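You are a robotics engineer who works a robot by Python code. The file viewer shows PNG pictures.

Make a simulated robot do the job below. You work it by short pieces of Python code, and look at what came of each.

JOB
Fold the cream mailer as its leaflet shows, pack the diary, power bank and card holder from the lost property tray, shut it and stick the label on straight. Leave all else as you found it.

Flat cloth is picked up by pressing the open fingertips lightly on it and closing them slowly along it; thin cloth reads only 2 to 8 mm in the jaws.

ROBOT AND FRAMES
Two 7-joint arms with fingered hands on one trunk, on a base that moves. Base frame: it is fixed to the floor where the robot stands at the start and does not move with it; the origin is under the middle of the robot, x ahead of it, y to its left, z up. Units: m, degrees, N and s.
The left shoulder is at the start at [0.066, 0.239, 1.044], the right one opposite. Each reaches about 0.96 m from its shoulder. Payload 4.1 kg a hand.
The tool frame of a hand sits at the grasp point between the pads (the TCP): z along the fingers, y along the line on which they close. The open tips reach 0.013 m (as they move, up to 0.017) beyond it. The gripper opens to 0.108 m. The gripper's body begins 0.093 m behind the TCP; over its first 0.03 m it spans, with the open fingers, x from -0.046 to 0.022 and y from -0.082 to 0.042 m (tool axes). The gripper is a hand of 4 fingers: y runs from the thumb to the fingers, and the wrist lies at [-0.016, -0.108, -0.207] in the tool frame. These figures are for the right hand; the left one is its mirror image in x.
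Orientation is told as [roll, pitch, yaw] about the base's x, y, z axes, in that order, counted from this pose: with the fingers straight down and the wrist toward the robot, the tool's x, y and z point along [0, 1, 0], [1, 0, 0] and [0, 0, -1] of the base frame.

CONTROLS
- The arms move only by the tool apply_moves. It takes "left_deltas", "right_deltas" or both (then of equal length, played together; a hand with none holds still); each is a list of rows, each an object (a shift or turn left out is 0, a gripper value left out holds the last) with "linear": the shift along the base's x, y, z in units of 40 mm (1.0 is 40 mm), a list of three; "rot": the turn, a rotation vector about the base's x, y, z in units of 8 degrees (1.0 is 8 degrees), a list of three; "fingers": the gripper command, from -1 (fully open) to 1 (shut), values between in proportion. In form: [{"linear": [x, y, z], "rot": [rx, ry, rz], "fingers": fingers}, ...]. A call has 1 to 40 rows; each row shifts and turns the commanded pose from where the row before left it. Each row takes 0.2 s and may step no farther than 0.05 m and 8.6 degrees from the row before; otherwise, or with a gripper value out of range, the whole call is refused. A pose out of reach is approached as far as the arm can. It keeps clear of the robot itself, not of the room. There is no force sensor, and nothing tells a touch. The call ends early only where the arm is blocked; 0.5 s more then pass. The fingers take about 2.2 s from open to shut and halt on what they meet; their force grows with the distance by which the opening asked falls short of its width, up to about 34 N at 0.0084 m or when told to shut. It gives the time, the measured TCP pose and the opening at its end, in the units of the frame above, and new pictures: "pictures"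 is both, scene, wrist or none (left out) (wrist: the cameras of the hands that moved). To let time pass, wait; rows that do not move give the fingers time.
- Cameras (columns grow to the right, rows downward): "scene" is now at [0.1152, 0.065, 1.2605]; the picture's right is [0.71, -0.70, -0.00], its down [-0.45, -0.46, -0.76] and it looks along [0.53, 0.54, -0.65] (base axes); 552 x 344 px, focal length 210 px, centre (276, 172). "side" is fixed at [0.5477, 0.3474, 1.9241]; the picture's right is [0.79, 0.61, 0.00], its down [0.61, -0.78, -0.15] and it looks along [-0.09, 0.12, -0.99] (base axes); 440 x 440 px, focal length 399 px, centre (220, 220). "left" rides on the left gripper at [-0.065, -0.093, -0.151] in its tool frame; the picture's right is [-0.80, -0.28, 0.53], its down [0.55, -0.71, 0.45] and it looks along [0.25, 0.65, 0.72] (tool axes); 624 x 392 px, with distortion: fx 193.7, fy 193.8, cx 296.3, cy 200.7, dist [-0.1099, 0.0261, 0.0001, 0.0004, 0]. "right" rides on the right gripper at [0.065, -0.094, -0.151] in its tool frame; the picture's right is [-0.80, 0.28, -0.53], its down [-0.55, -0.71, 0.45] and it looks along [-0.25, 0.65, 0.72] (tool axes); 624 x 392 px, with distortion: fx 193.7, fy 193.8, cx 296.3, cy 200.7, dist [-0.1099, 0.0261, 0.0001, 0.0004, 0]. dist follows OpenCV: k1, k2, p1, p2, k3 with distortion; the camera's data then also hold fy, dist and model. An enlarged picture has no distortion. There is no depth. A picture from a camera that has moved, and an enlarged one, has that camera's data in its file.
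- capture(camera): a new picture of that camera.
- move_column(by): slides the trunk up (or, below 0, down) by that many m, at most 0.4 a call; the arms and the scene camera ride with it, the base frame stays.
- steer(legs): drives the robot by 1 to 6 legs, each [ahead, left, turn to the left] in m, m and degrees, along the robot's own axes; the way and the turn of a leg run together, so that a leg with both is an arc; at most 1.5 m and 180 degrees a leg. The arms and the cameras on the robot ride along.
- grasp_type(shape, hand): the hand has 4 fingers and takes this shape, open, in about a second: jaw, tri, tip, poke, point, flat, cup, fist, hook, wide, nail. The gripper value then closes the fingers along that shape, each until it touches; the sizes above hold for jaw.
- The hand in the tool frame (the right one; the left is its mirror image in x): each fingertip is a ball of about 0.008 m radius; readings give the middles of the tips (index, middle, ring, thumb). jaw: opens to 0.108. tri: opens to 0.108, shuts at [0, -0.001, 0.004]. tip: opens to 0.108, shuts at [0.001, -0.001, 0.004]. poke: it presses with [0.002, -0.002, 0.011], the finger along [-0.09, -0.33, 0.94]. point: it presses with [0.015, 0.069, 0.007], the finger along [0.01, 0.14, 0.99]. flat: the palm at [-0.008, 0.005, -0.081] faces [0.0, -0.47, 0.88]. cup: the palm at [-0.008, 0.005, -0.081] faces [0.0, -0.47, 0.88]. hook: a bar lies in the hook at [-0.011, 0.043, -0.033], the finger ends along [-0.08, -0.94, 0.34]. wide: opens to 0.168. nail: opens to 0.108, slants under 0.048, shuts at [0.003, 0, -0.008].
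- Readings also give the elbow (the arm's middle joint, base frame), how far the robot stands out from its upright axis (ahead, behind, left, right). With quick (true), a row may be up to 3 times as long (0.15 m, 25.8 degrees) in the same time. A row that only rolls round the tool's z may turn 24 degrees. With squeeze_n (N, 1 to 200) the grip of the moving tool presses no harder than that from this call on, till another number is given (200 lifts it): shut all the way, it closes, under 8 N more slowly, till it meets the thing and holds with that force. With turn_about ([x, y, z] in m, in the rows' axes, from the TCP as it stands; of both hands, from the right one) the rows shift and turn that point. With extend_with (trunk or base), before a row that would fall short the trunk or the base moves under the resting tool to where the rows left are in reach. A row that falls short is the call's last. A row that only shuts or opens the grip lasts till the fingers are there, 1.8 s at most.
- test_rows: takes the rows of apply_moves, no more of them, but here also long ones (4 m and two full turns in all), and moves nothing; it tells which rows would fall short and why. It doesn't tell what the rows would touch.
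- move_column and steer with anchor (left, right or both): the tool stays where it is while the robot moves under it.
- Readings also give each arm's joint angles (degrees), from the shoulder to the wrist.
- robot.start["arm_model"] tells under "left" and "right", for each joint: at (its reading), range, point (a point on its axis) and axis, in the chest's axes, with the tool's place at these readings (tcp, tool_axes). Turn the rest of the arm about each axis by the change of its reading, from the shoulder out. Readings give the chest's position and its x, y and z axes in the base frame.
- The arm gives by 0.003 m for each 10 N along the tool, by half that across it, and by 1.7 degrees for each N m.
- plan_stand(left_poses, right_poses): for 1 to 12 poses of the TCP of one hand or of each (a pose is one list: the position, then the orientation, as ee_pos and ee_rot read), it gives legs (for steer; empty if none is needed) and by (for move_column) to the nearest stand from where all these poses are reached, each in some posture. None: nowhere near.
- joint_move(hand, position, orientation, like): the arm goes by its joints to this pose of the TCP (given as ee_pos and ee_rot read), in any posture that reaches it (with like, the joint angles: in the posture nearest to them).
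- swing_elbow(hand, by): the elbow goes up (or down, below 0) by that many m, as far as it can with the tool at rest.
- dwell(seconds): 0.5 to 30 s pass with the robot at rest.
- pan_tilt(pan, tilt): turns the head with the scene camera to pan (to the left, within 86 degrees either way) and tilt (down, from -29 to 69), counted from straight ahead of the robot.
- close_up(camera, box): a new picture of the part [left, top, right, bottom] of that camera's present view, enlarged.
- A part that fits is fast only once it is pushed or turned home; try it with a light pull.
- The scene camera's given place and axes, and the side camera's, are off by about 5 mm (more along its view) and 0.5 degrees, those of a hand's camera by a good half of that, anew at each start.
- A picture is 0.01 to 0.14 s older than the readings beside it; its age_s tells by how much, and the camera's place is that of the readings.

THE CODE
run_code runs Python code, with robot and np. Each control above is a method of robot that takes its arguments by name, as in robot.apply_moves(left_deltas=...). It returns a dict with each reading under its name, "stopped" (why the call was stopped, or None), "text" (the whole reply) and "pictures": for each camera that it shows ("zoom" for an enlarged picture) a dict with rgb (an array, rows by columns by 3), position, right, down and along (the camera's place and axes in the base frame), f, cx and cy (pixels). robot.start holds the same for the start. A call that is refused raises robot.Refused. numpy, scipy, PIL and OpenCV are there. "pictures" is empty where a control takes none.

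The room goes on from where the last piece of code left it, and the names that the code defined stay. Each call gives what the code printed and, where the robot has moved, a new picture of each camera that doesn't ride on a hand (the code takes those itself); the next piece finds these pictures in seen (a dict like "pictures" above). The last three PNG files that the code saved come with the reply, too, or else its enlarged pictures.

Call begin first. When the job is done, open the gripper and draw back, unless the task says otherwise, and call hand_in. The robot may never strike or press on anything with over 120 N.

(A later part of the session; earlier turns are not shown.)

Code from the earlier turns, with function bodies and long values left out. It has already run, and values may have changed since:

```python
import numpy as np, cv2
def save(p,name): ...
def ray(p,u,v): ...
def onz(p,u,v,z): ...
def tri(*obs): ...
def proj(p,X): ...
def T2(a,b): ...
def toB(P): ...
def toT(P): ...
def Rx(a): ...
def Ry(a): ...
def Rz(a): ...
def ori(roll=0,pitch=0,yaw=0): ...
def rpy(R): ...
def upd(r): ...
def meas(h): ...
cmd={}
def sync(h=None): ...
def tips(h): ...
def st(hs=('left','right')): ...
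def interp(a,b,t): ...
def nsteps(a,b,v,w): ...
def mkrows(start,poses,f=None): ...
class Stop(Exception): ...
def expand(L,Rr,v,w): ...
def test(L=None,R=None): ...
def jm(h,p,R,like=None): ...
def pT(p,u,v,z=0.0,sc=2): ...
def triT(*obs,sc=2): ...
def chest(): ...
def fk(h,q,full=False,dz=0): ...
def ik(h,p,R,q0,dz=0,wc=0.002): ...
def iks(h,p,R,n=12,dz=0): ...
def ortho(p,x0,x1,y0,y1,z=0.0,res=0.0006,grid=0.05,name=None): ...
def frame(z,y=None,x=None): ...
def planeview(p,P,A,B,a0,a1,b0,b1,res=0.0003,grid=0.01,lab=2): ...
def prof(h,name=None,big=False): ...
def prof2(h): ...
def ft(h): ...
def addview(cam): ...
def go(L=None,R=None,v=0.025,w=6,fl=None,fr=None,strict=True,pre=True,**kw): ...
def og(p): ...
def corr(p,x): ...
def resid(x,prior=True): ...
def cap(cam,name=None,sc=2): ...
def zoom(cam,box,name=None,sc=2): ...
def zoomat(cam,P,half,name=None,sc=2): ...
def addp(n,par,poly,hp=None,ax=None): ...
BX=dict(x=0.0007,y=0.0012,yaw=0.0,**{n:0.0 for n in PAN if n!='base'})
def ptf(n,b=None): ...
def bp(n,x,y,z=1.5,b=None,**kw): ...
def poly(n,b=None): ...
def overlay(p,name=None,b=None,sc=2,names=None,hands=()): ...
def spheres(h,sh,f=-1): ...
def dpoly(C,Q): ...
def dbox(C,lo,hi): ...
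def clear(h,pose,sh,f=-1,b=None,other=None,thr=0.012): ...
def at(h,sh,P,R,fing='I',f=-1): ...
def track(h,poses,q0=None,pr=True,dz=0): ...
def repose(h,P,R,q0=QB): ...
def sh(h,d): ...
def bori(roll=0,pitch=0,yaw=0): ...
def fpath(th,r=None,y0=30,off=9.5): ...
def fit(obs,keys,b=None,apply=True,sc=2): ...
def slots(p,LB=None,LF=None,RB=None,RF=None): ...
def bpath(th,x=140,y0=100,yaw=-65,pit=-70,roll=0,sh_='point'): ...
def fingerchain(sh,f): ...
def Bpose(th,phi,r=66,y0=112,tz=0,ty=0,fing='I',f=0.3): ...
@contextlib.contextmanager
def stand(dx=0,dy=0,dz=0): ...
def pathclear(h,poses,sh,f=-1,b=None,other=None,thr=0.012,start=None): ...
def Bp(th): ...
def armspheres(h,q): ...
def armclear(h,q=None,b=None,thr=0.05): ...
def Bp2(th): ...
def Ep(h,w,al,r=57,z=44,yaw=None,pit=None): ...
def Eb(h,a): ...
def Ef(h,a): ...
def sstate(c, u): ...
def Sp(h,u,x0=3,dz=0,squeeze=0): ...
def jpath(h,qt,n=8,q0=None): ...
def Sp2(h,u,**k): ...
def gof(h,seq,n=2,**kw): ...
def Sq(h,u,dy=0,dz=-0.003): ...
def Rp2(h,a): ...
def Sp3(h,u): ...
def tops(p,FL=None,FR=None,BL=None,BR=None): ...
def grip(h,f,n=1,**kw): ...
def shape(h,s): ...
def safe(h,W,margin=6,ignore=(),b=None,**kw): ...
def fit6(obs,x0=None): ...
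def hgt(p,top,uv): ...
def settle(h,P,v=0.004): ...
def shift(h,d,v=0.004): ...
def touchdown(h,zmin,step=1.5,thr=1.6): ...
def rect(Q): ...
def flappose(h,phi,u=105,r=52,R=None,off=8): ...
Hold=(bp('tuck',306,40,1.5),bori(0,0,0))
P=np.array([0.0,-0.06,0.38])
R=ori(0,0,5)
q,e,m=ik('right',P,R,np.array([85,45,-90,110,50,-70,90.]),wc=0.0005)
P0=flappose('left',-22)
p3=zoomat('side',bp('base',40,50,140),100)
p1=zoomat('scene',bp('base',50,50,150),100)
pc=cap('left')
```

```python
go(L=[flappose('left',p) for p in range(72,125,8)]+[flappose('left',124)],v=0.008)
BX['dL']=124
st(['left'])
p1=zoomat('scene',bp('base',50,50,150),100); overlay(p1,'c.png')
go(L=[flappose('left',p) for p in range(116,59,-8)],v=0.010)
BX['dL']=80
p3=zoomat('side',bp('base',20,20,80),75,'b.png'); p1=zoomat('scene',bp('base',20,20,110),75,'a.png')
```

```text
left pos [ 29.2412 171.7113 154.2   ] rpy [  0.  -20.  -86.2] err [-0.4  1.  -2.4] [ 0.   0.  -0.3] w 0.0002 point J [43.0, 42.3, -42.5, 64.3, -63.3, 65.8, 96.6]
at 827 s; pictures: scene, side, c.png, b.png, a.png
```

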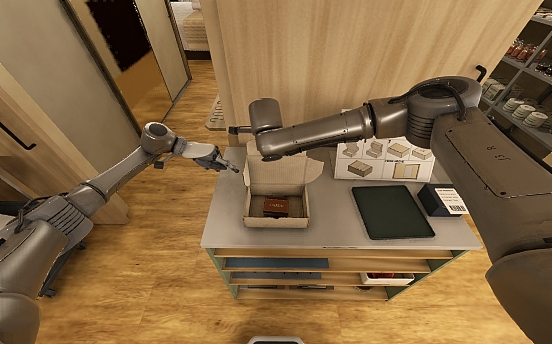

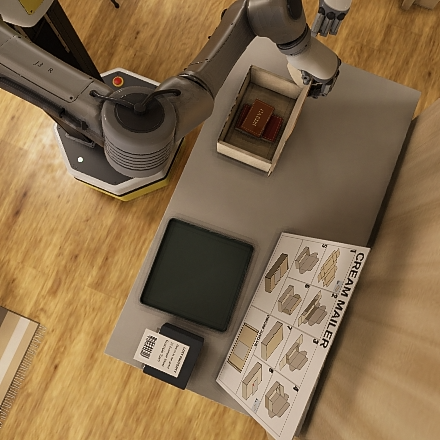

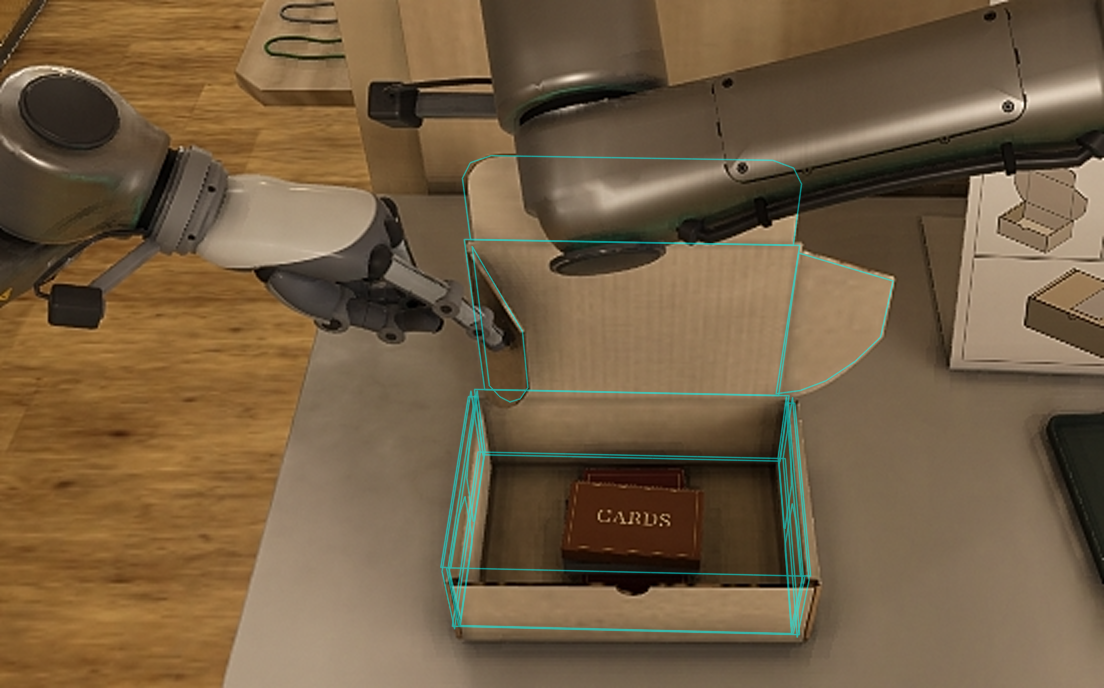

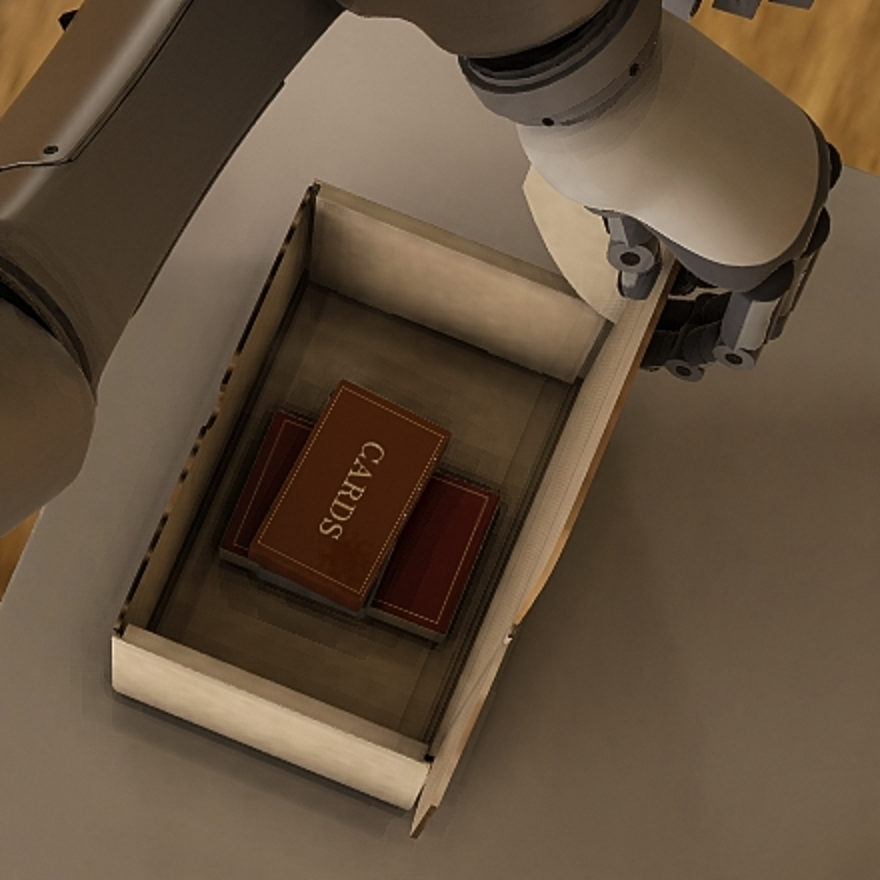

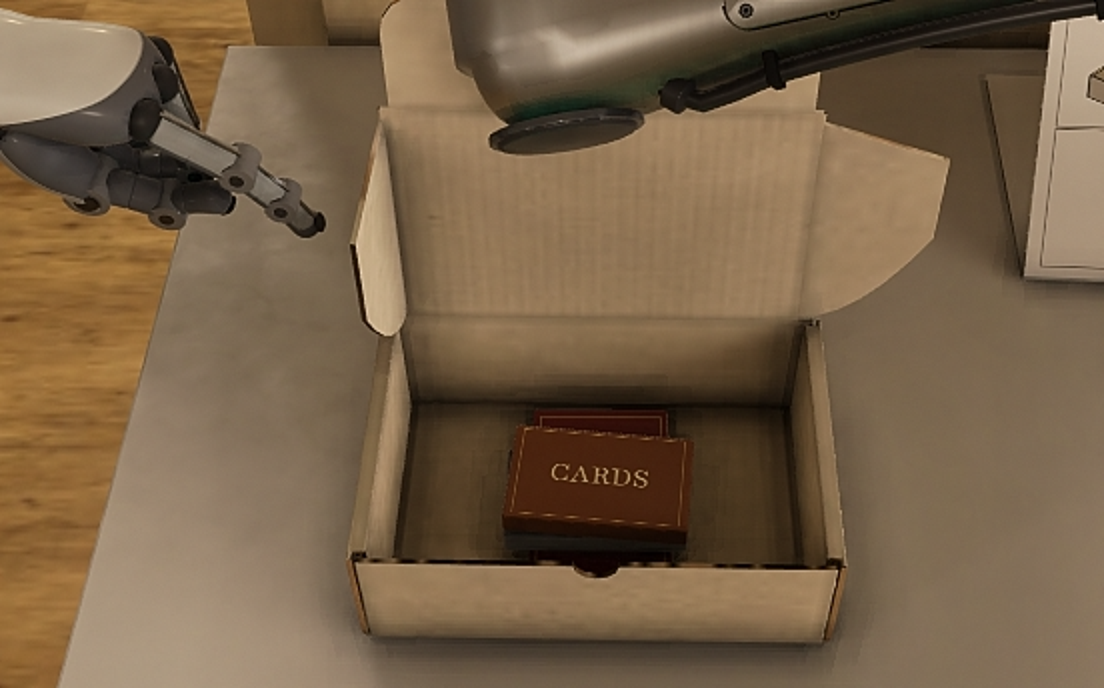

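```python
ob=tops(p1,(351,556),(845,563),None,(817,322))+tops(p3,(316,182),(115,633),None,(430,760))
ob+=[(p1,381,110,'lid',293.5,107,3),(p1,826,113,'lid',293.5,-107,3),(p1,353,243,'dL',264,171,1.5),(p1,363,322,'dL',211,171,1.5),(p3,522,187,'dL',211,171,3),(p1,949,159,'dR',264,-171,3),(p3,413,835,'dR',211,-171,3)]
fit(ob,['x','y','yaw','lid','dL'])
overlay(p1,'a.png'); overlay(p3,'b.png');
```

```text
{'x': -0.0182, 'y': 0.0215, 'yaw': -0.3481, 'lid': 0.9064, 'dL': 82.2096} res [-6.6  1.4 -0.3  2.   1.8 -1.9  0.4 -3.9 -1.8  4.2  0.8  6.7 -4.5 -3.1 -1.9 -0.8 -1.6  1.6  0.4 -0.3 -1.   0.7 -0.3  0.9 -1.2  4.1]
at 827 s; pictures: a.png, b.png
```

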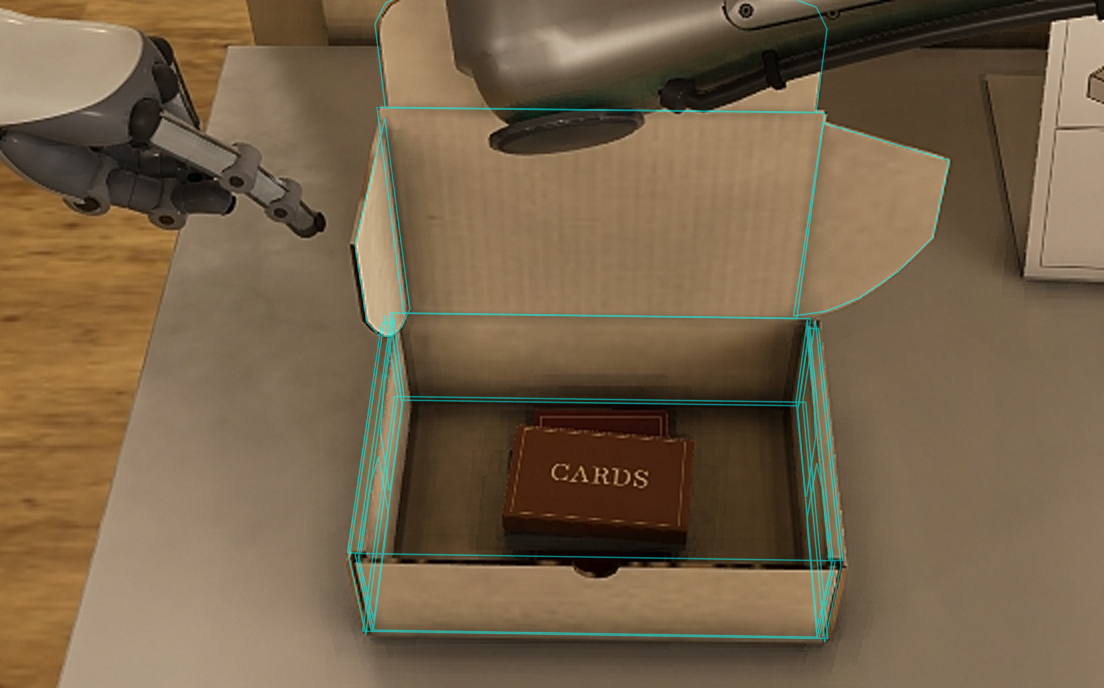

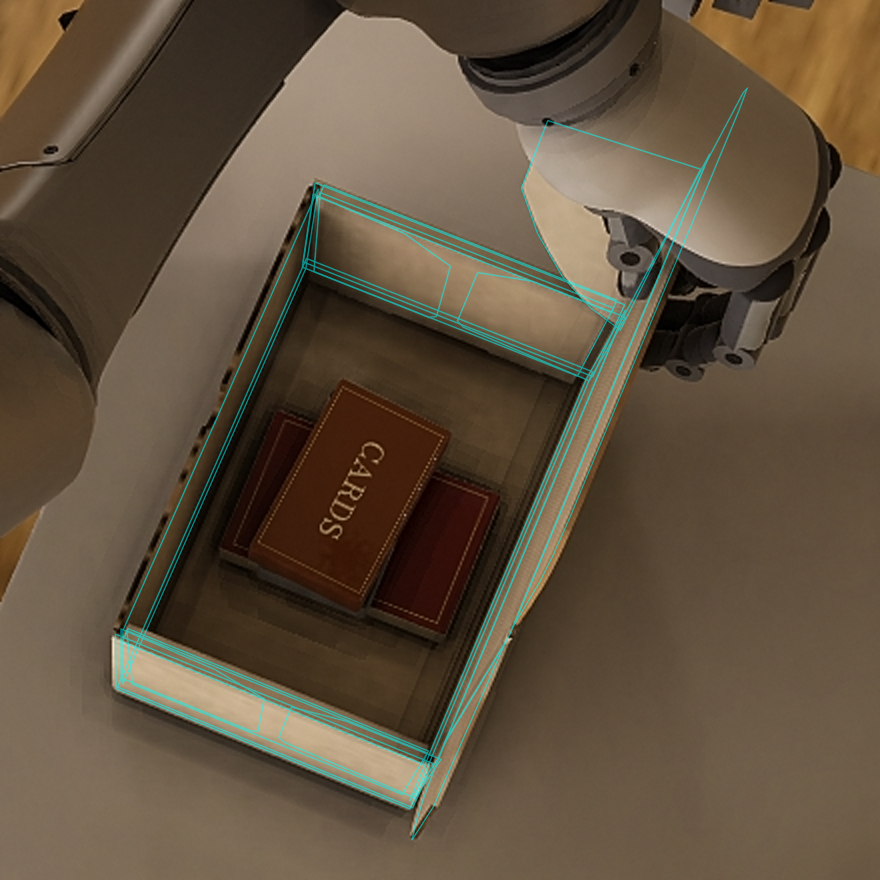

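```python
go(L=[flappose('left',p) for p in range(68,131,8)]+[flappose('left',131)],v=0.008)
st(['left'])
go(L=[flappose('left',p) for p in range(123,59,-8)],v=0.010)
BX['dL']=90
p3=zoomat('side',bp('base',20,20,80),75); overlay(p3,'b.png'); p1=zoomat('scene',bp('base',20,20,110),75); overlay(p1,'a.png')
p2=zoomat('scene',bp('base',40,105,110),28,'c.png')
```

```text
left pos [ 27.574  165.5323 156.5   ] rpy [  0.  -20.1 -85.7] err [-1.7  1.3 -1.2] [-0.1 -0.  -0.4] w 0.1038 point J [43.2, 42.3, -43.3, 64.9, -63.0, 64.5, 97.4]
at 831 s; pictures: scene, side, b.png, a.png, c.png
```

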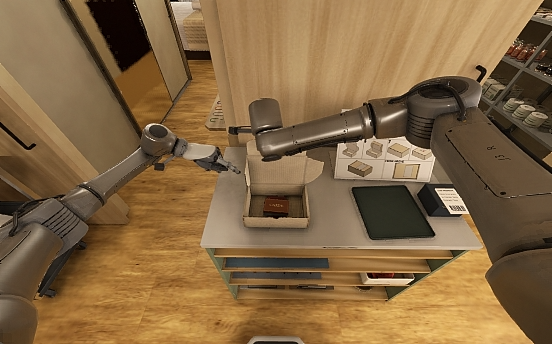

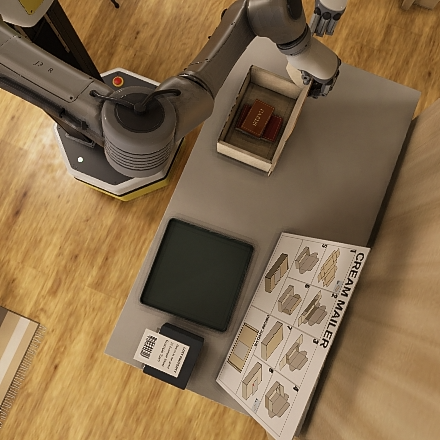

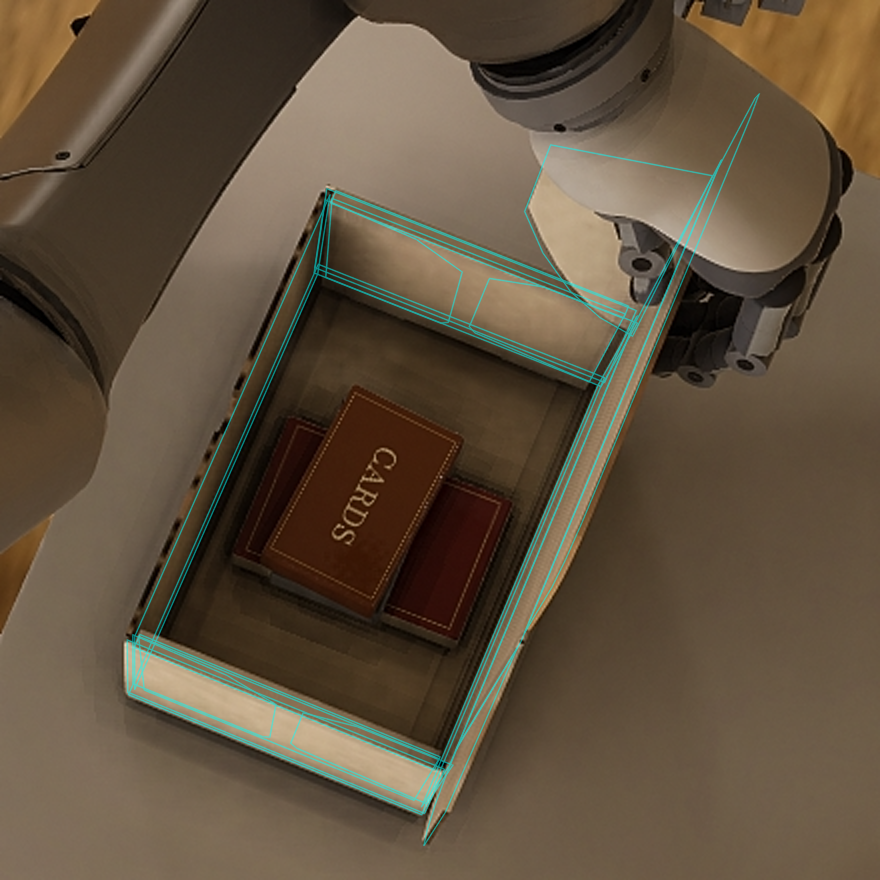

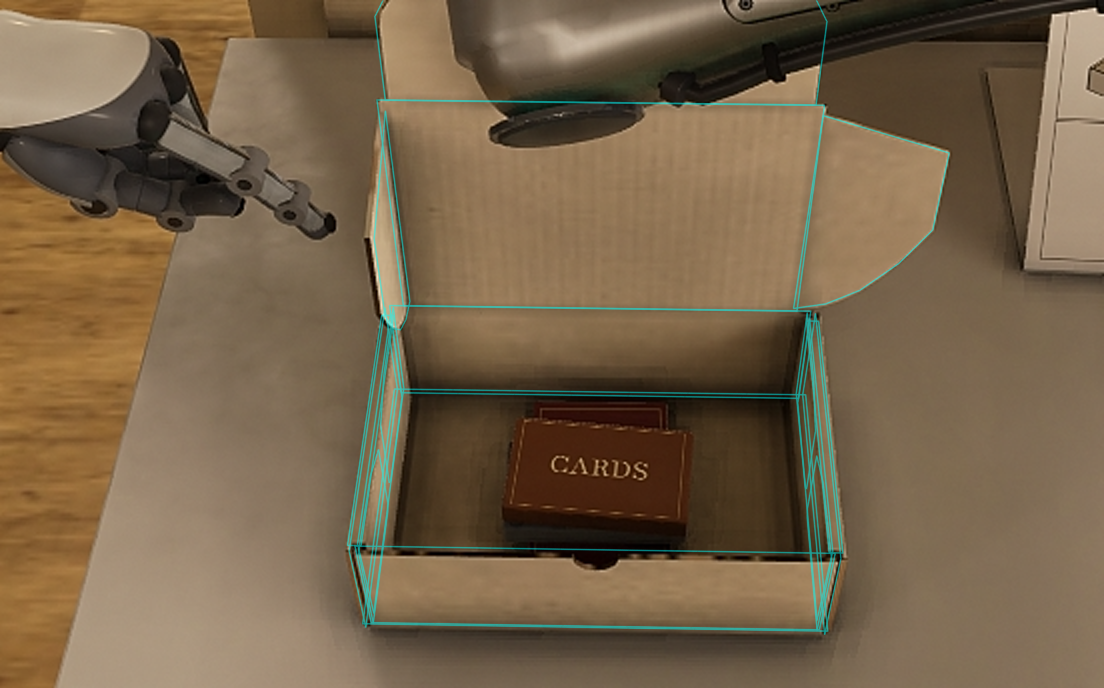

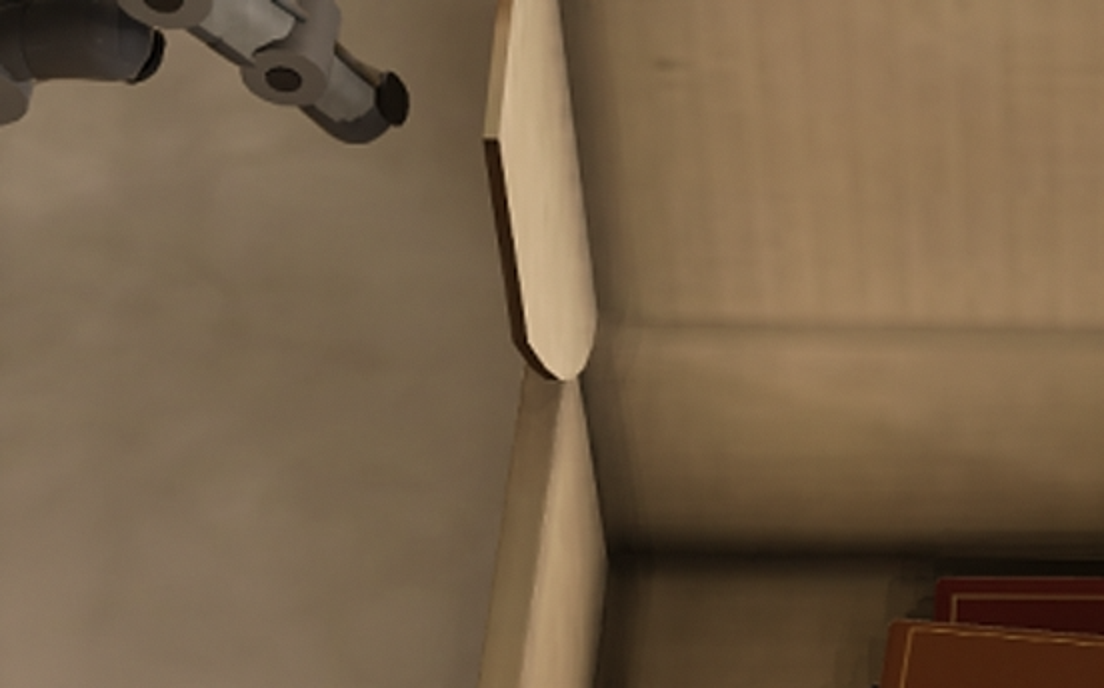

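```python
def inbox(P): return (Rz(-BX['yaw'])@(np.array(P)-[BX['x'],BX['y'],0]))*1000
for uv in ((560,390),(520,688),(524,372),(478,688)): print(inbox(pT(p2,*uv,0.0745)).round(1))
BX['dL']=89
Pl=cmd['left']
safe('left',[(Pl[0]+[-0.02,0.07,0.05],Pl[1]),(np.array([-0.03,0.33,0.30]),ori(0,-5,-60))])
grip('right',0.2,n=2)
safe('right',[(cmd['right'][0]+[0,0,0.085],cmd['right'][1])],v=0.012)
safe('right',[(np.array([0.02,-0.10,0.34]),ori(0,0,20))])
shape('right','point'); shape('left','jaw'); grip('left',0.2,n=2,squeeze_n=200)
st()
p3=zoomat('side',bp('base',20,20,110),85); overlay(p3,'b.png'); p1=zoomat('scene',bp('base',20,20,130),85); overlay(p1,'a.png')
Hold=(bp('tuck',306,-40,1.5),bori(0,0,0))
track('left',[(Hold[0]+[-0.02,0.1,0.1],ori(0,0,-20)),(Hold[0]+[0,0,0.085],Hold[1]),Hold])
track('right',[(np.array([0.02,-0.25,0.30]),ori(0,-10,70)),flappose('right',-22),flappose('right',130)]);
```

```text
[ 58.3 110.2  74.5]
[-14.3 109.8  74.5]
[ 62.9 117.9  74.5]
[-14.5 117.8  74.5]
left pos [-30.4216 329.0875 297.9   ] rpy [ -0.1  -5.  -60. ] err [-0.4 -0.9 -2.1] [-0.   0.1 -0. ] w 0.0422 jaw J [41.2, 74.5, -37.8, 92.3, -69.9, 59.4, 135.3]
right pos [  18.4699 -100.0665  339.8   ] rpy [ 0.   0.  19.9] err [-1.5 -0.1 -0.2] [-0.   0.  -0.1] w 0.0001 point J [88.1, 62.5, -86.9, 122.5, 57.1, -58.8, 71.9]
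[0.046 0.081 0.332] [  0.   0. -20.] [ 125.   41. -147.   96.  -20.    5.  172.] minmargin 0 err 0.254 elb [-0.23  0.32  0.76]
[ 0.066 -0.019  0.317] [ 0.  0. -0.] [ 98.  34. -94. 101.  59. -70.  98.] minmargin 26 err 0.0 elb [-0.16  0.31  0.6 ]
[ 0.066 -0.019  0.232] [ 0.  0. -0.] [ 82.  30. -87.  98.  45. -75.  95.] minmargin 40 err 0.0 elb [-0.16  0.32  0.49]
[ 0.02 -0.25  0.3 ] [  0. -10.  70.] [ 49.  68. -39. 103. 107. -60. -34.] minmargin 23 err 0.0 elb [-0.32 -0.54  0.46]
[ 0.101 -0.194  0.155] [  0. -20.  85.] [ 49.  38. -28.  62. 105. -76. -72.] minmargin 39 err 0.0 elb [-0.24 -0.4   0.34]
[ 0.027 -0.123  0.158] [  0. -20.  85.] [ 40.  42. -32.  90. 100. -65. -54.] minmargin 45 err 0.0 elb [-0.29 -0.43  0.31]
at 844 s; pictures: scene, side, b.png, a.png
```

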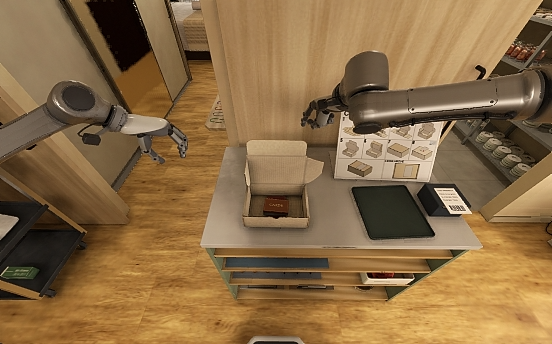

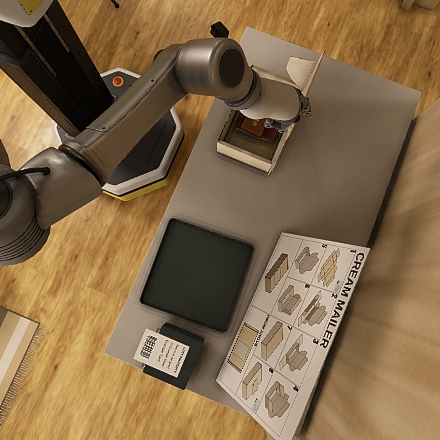

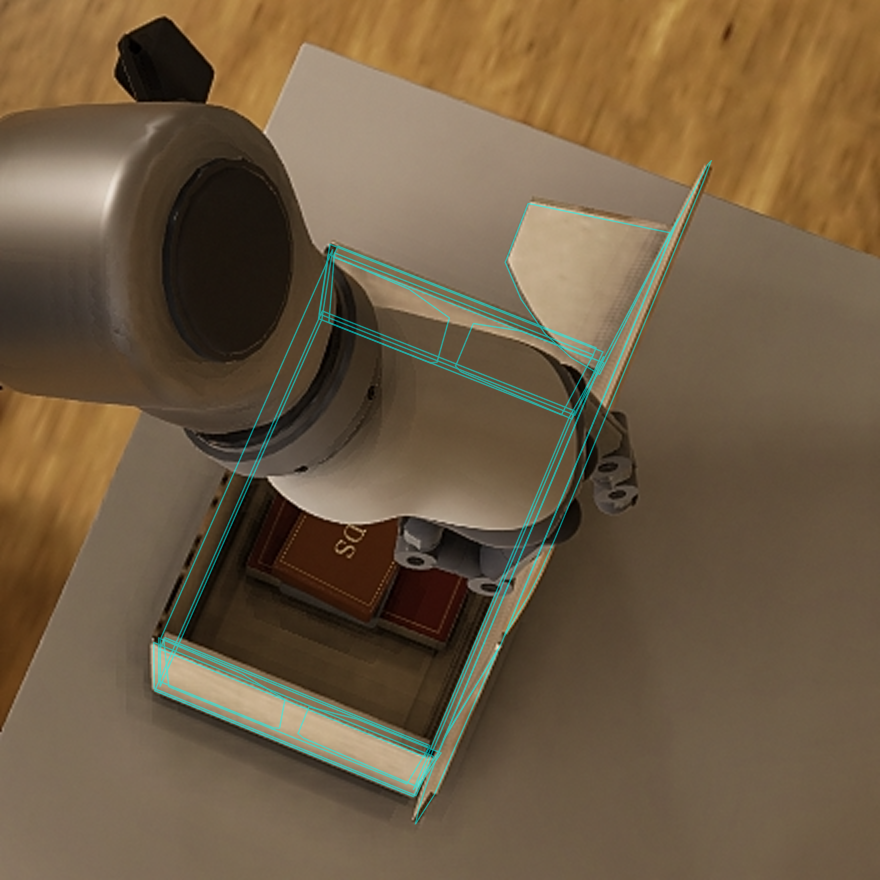

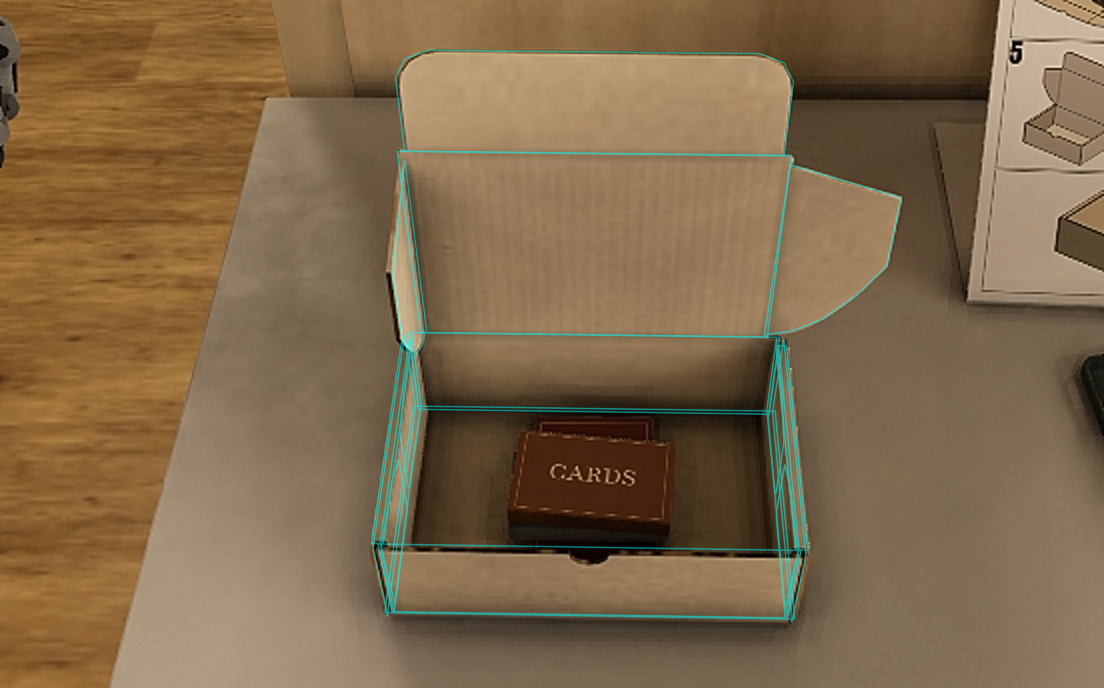

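```python
safe('right',[(np.array([0.0,-0.27,0.30]),ori(0,-10,70))])
P=np.array([0.0,0.16,0.39]); R=ori(0,0,-5)
q,e,m=ik('left',P,R,np.array([94,56,-85,124,60,-75,91.]),wc=0.0005); print(q.round(),e,m)
print([ (a[0].round(2).tolist()) for a in jpath('left',q)])
assert min(a[0][2] for a in jpath('left',q))>0.32
jm('left',P,R,like=q); st()
safe('left',[(Hold[0]+[0,0,0.082],Hold[1])])
st(['left'])
p3=zoomat('side',bp('base',40,0,140),100); overlay(p3,'b.png'); pc=cap('left'); overlay(pc,'c.png')
```

```text
[ 91.  65. -82. 126.  61. -72.  83.] 1.870362639691604e-06 17.55452900048809
[[-0.01, 0.23, 0.38], [0.01, 0.17, 0.47], [0.04, 0.14, 0.53], [0.06, 0.12, 0.56], [0.08, 0.11, 0.55], [0.09, 0.11, 0.51], [0.06, 0.13, 0.45], [0.0, 0.16, 0.39]]
left pos [  0.2315 157.477  389.8   ] rpy [-0.1  0.  -5.2] err [0. 0. 0.] [0. 0. 0.] w 0.0418 jaw J [89.0, 64.2, -79.4, 127.1, 60.7, -73.8, 83.2]
right pos [  -1.4415 -270.9807  299.7   ] rpy [  0.1 -10.   69.9] err [-1.4 -1.  -0.3] [ 0.   0.1 -0.1] w 0.0001 point J [73.8, 81.3, -76.1, 105.4, 129.2, -42.3, -47.4]
left pos [ 65.4667 -17.25   315.    ] rpy [0.2 0.2 0. ] err [-0.7  1.8  0.7] [0.2 0.2 0.3] w 0.0418 jaw J [90.2, 33.7, -84.5, 102.1, 54.8, -77.9, 93.4]
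at 853 s; pictures: scene, side, b.png, c.png
```

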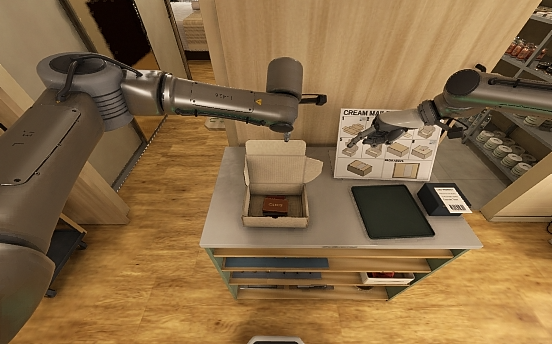

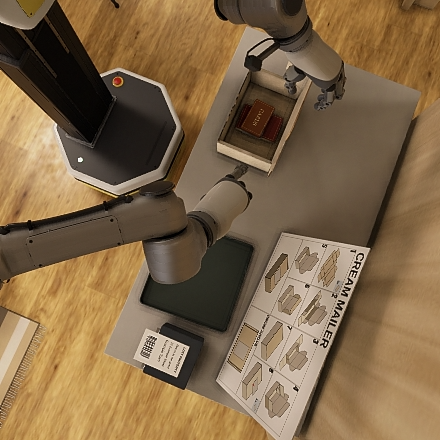

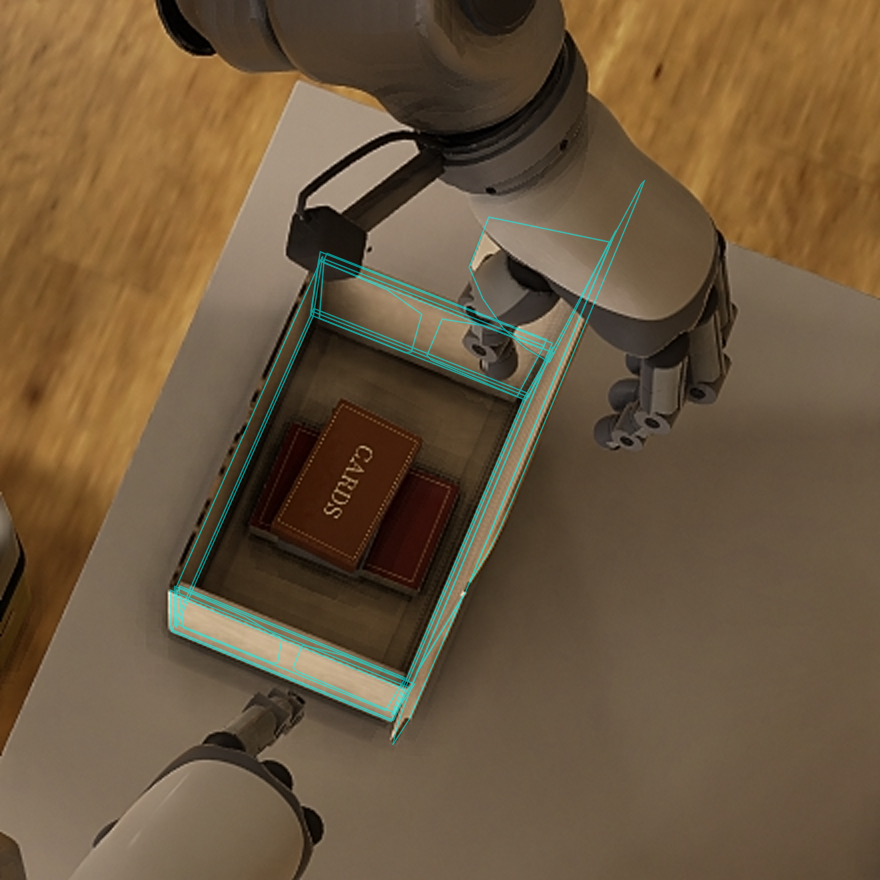

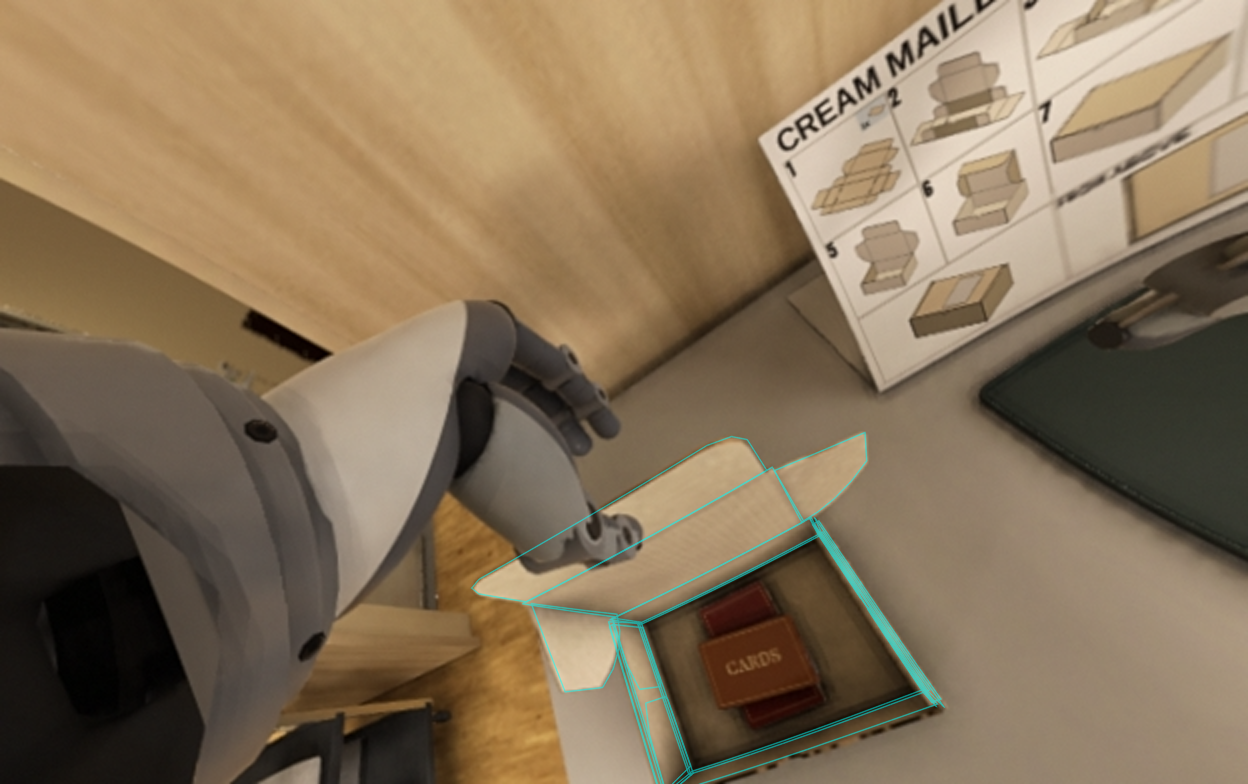

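```python
safe('left',[Hold],v=0.010)
grip('left',1,n=3,squeeze_n=200); print(ft('left'))
P0=flappose('right',-20)
W=[(P0[0]+[-0.01,-0.07,0.07],P0[1]),P0]
qs=track('right',W)
for q in qs: print(armclear('right',q,thr=0.12))
print(pathclear('right',W,'point',thr=0.08))
safe('right',W[:1],margin=10); print(armclear('right',thr=0.12))
safe('right',W[1:],margin=10,v=0.015)
st(); print(armclear('right',thr=0.12))
p3=zoomat('side',bp('base',60,-120,140),120); overlay(p3,'b.png'); p1=zoomat('scene',bp('base',50,-100,180),130); overlay(p1,'a.png')
```

```text
[[-8.3  4.8  2.8]
 [ 8.1  3.3  3.4]
 [27.2  3.7 -0.2]
 [-0.9 -7.7  1.8]]
[ 0.089 -0.265  0.225] [  0. -20.  85.] [ 50.  47. -27.  65. 112. -81. -70.] minmargin 34 err 0.0 elb [-0.25 -0.45  0.38]
[ 0.099 -0.195  0.155] [  0. -20.  85.] [ 49.  38. -28.  62. 105. -76. -72.] minmargin 39 err 0.0 elb [-0.24 -0.4   0.34]
{}
{'leaf': (19, 116)}
{'dR': ('I3', 15, 1), 'lid': ('I3', 42, 1), 'tuck': ('I2', 54, 1)}
{}
left pos [ 65.7042 -17.5212 232.1   ] rpy [ 0.2  0.2 -0.2] err [-0.5  1.5 -0.2] [0.2 0.2 0.1] w 0.0001 jaw J [82.7, 30.3, -88.5, 99.0, 45.6, -74.4, 96.1]
right pos [  98.3787 -193.9238  155.7   ] rpy [  0.2 -20.2  84.5] err [-0.9  0.9  0.6] [ 0.2  0.2 -0.1] w 0.0001 point J [62.6, 48.7, -64.9, 60.3, 138.8, -60.8, -83.1]
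{}
at 863 s; pictures: scene, side, b.png, a.png
```

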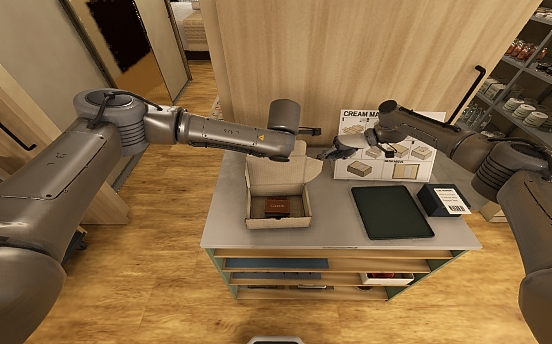

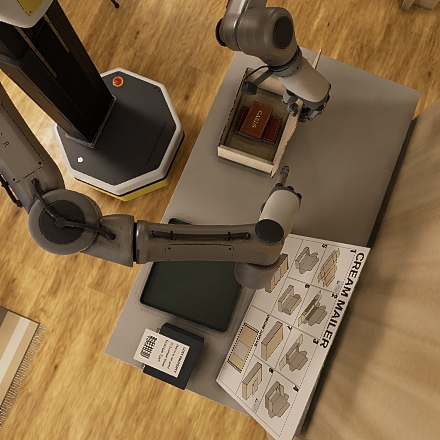

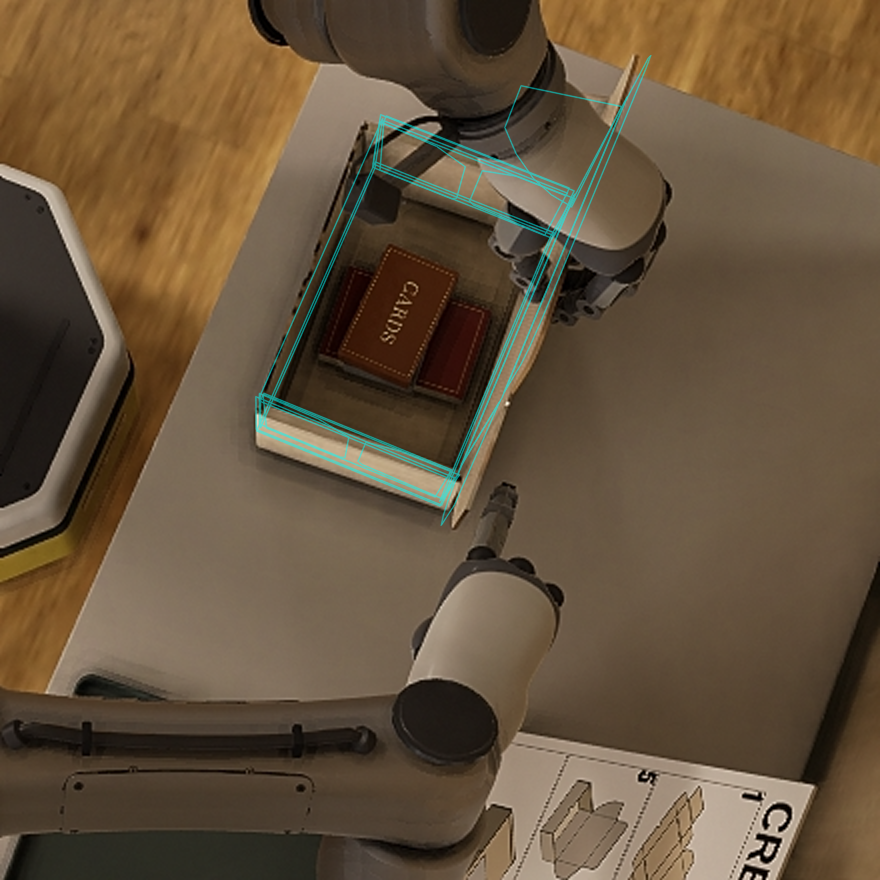

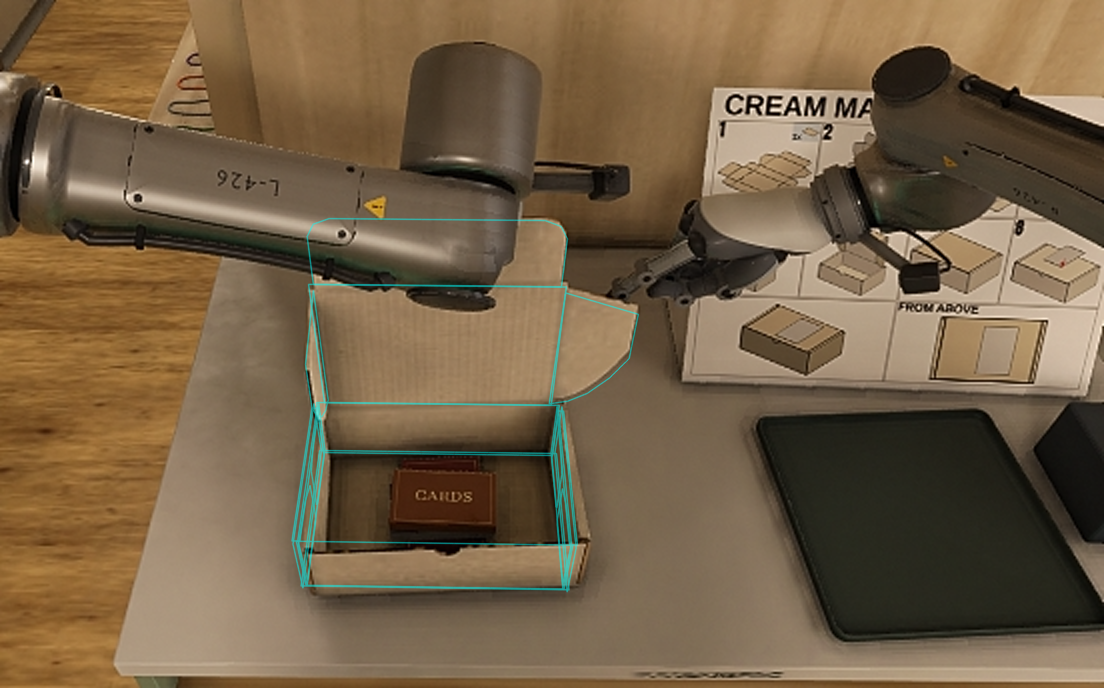

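```python
ob=tops(p1,(303,553),(590,541))+tops(p3,(366,123),(258,404),None,(459,481))+[(p1,308,289,'lid',293.5,107,3),(p1,637,307,'dR',264,-171,3),(p3,453,525,'dR',211,-171,3),(p3,508,403,'lid',293.5,-107,3)]
fit(ob,['x','y','yaw','lid'])
go(R=[flappose('right',p) for p in range(-14,67,8)],v=0.008)
BX['dR']=66
p3=zoomat('side',bp('base',20,-20,100),85); overlay(p3,'b.png'); p1=zoomat('scene',bp('base',20,-20,130),85); overlay(p1,'a.png')
st()
```

```text
{'x': -0.0199, 'y': 0.0169, 'yaw': 2.7733, 'lid': 0.5609} res [-3.4 -1.  -2.   1.3  0.5 -5.1 -2.   7.7 -0.1  1.3 -0.6  0.4 -0.6  0.2 -0.9  4.2  1.  -2.6]
left pos [ 65.1142 -16.637  232.6   ] rpy [ 0.4  0.3 -0.4] err [-1.1  2.4  0.3] [ 0.4  0.3 -0.1] w 0.0001 jaw J [83.0, 30.5, -88.3, 99.2, 46.1, -74.3, 95.5]
right pos [  37.5893 -180.836   158.    ] rpy [  0.3 -19.8  87.5] err [-1.2 -0.6  0.1] [-0.2  0.3 -0.2] w 0.0001 point J [60.5, 56.8, -67.6, 79.4, 138.7, -53.0, -78.9]
at 866 s; pictures: scene, side, b.png, a.png
```

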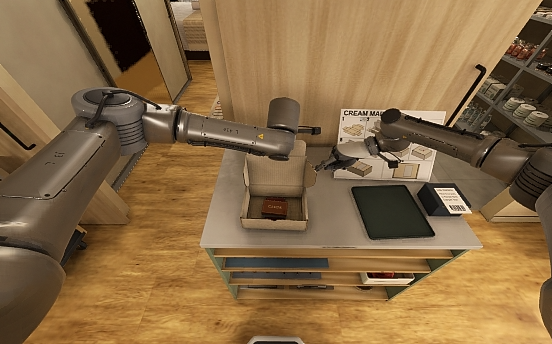

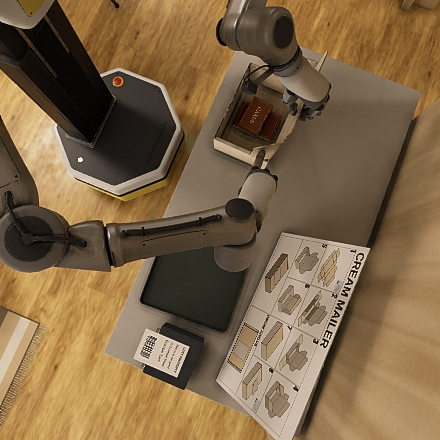

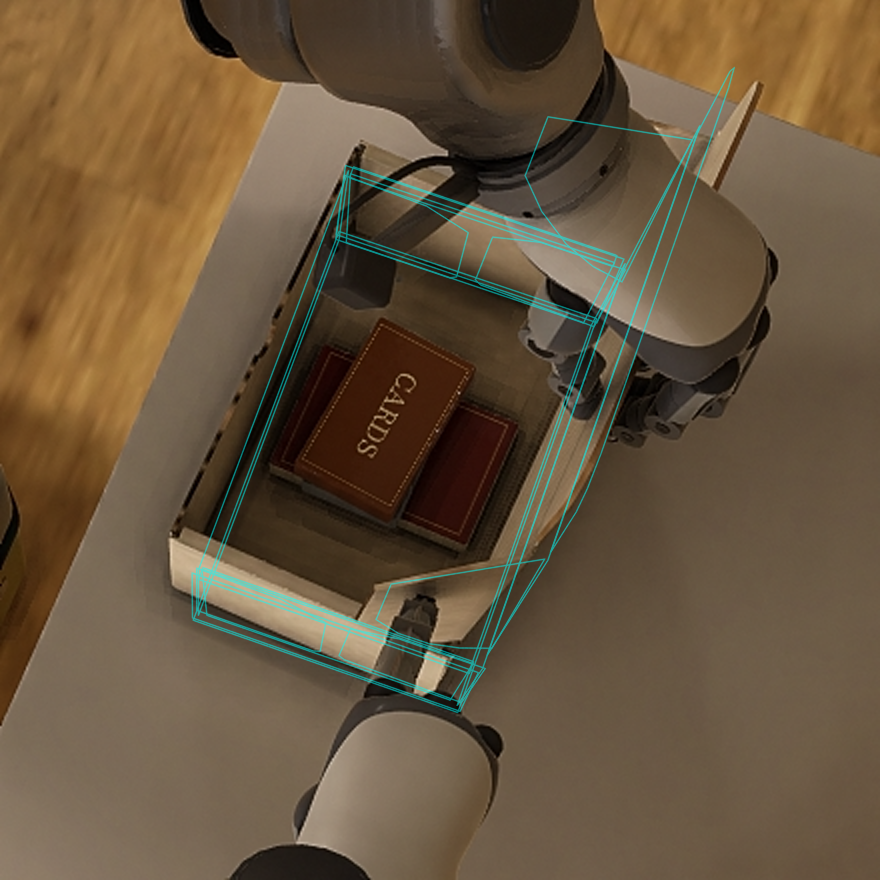

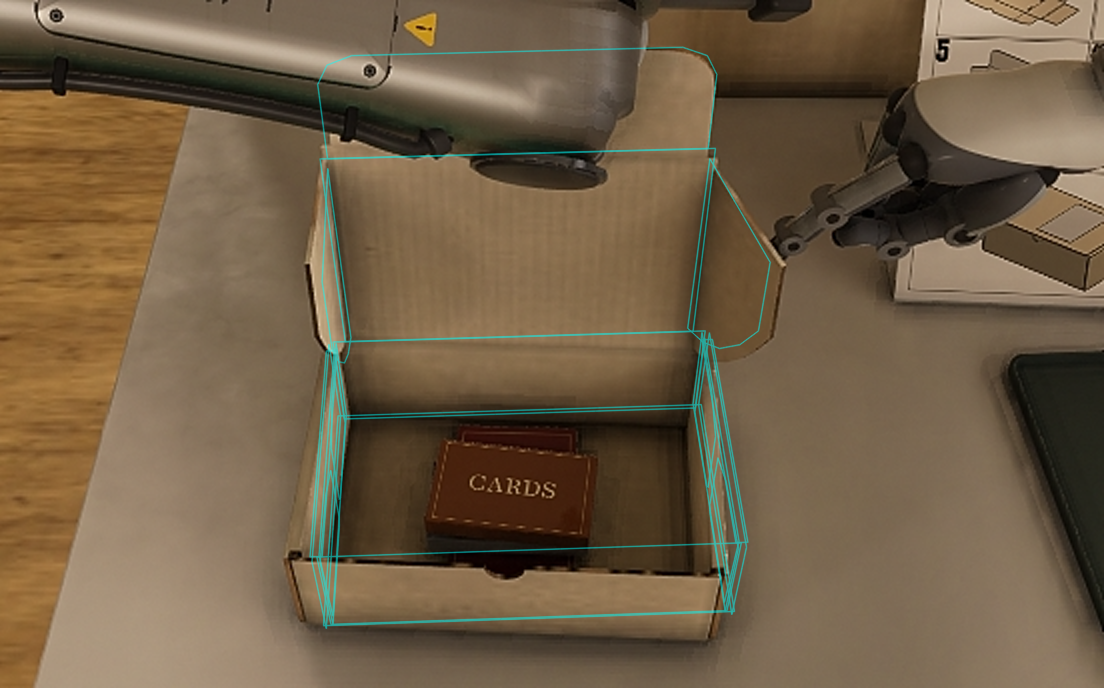

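```python
ob=tops(p1,(288,556),(724,570))+tops(p3,(360,145),(172,536))+[(p1,324,146,'lid',293.5,107,3),(p1,716,158,'lid',293.5,-107,3),(p1,783,263,'dR',264,-171,1.5),(p3,377,587,'dR',264,-171,1.5)]
fit(ob,['x','y','yaw','lid','dR'])
go(R=[flappose('right',p) for p in range(62,125,8)]+[flappose('right',126)],v=0.008)
BX['dR']=126
st(['right'])
p1=zoomat('scene',bp('base',20,-20,130),85); overlay(p1,'c.png')
go(R=[flappose('right',p) for p in range(118,59,-8)],v=0.010)
BX['dR']=85
p3=zoomat('side',bp('base',20,-20,100),85,'b.png'); p1=zoomat('scene',bp('base',20,0,110),75,'a.png')
```

```text
{'x': -0.0262, 'y': 0.0239, 'yaw': -1.9167, 'lid': -2.957, 'dR': 57.5014} res [-4.2 -0.8  4.2  2.2  2.  -3.6 -1.1  4.9 -1.7 -0.9  0.2 -1.8 -1.4  1.9 -0.2  1.5]
right pos [  18.8949 -124.2109  162.3   ] rpy [  0.1 -19.9  83.3] err [-1.7  0.6  1.8] [-0.1  0.1  0.3] w 0.1038 point J [63.6, 58.0, -73.9, 91.7, 135.4, -38.0, -68.7]
at 870 s; pictures: scene, side, c.png, b.png, a.png
```

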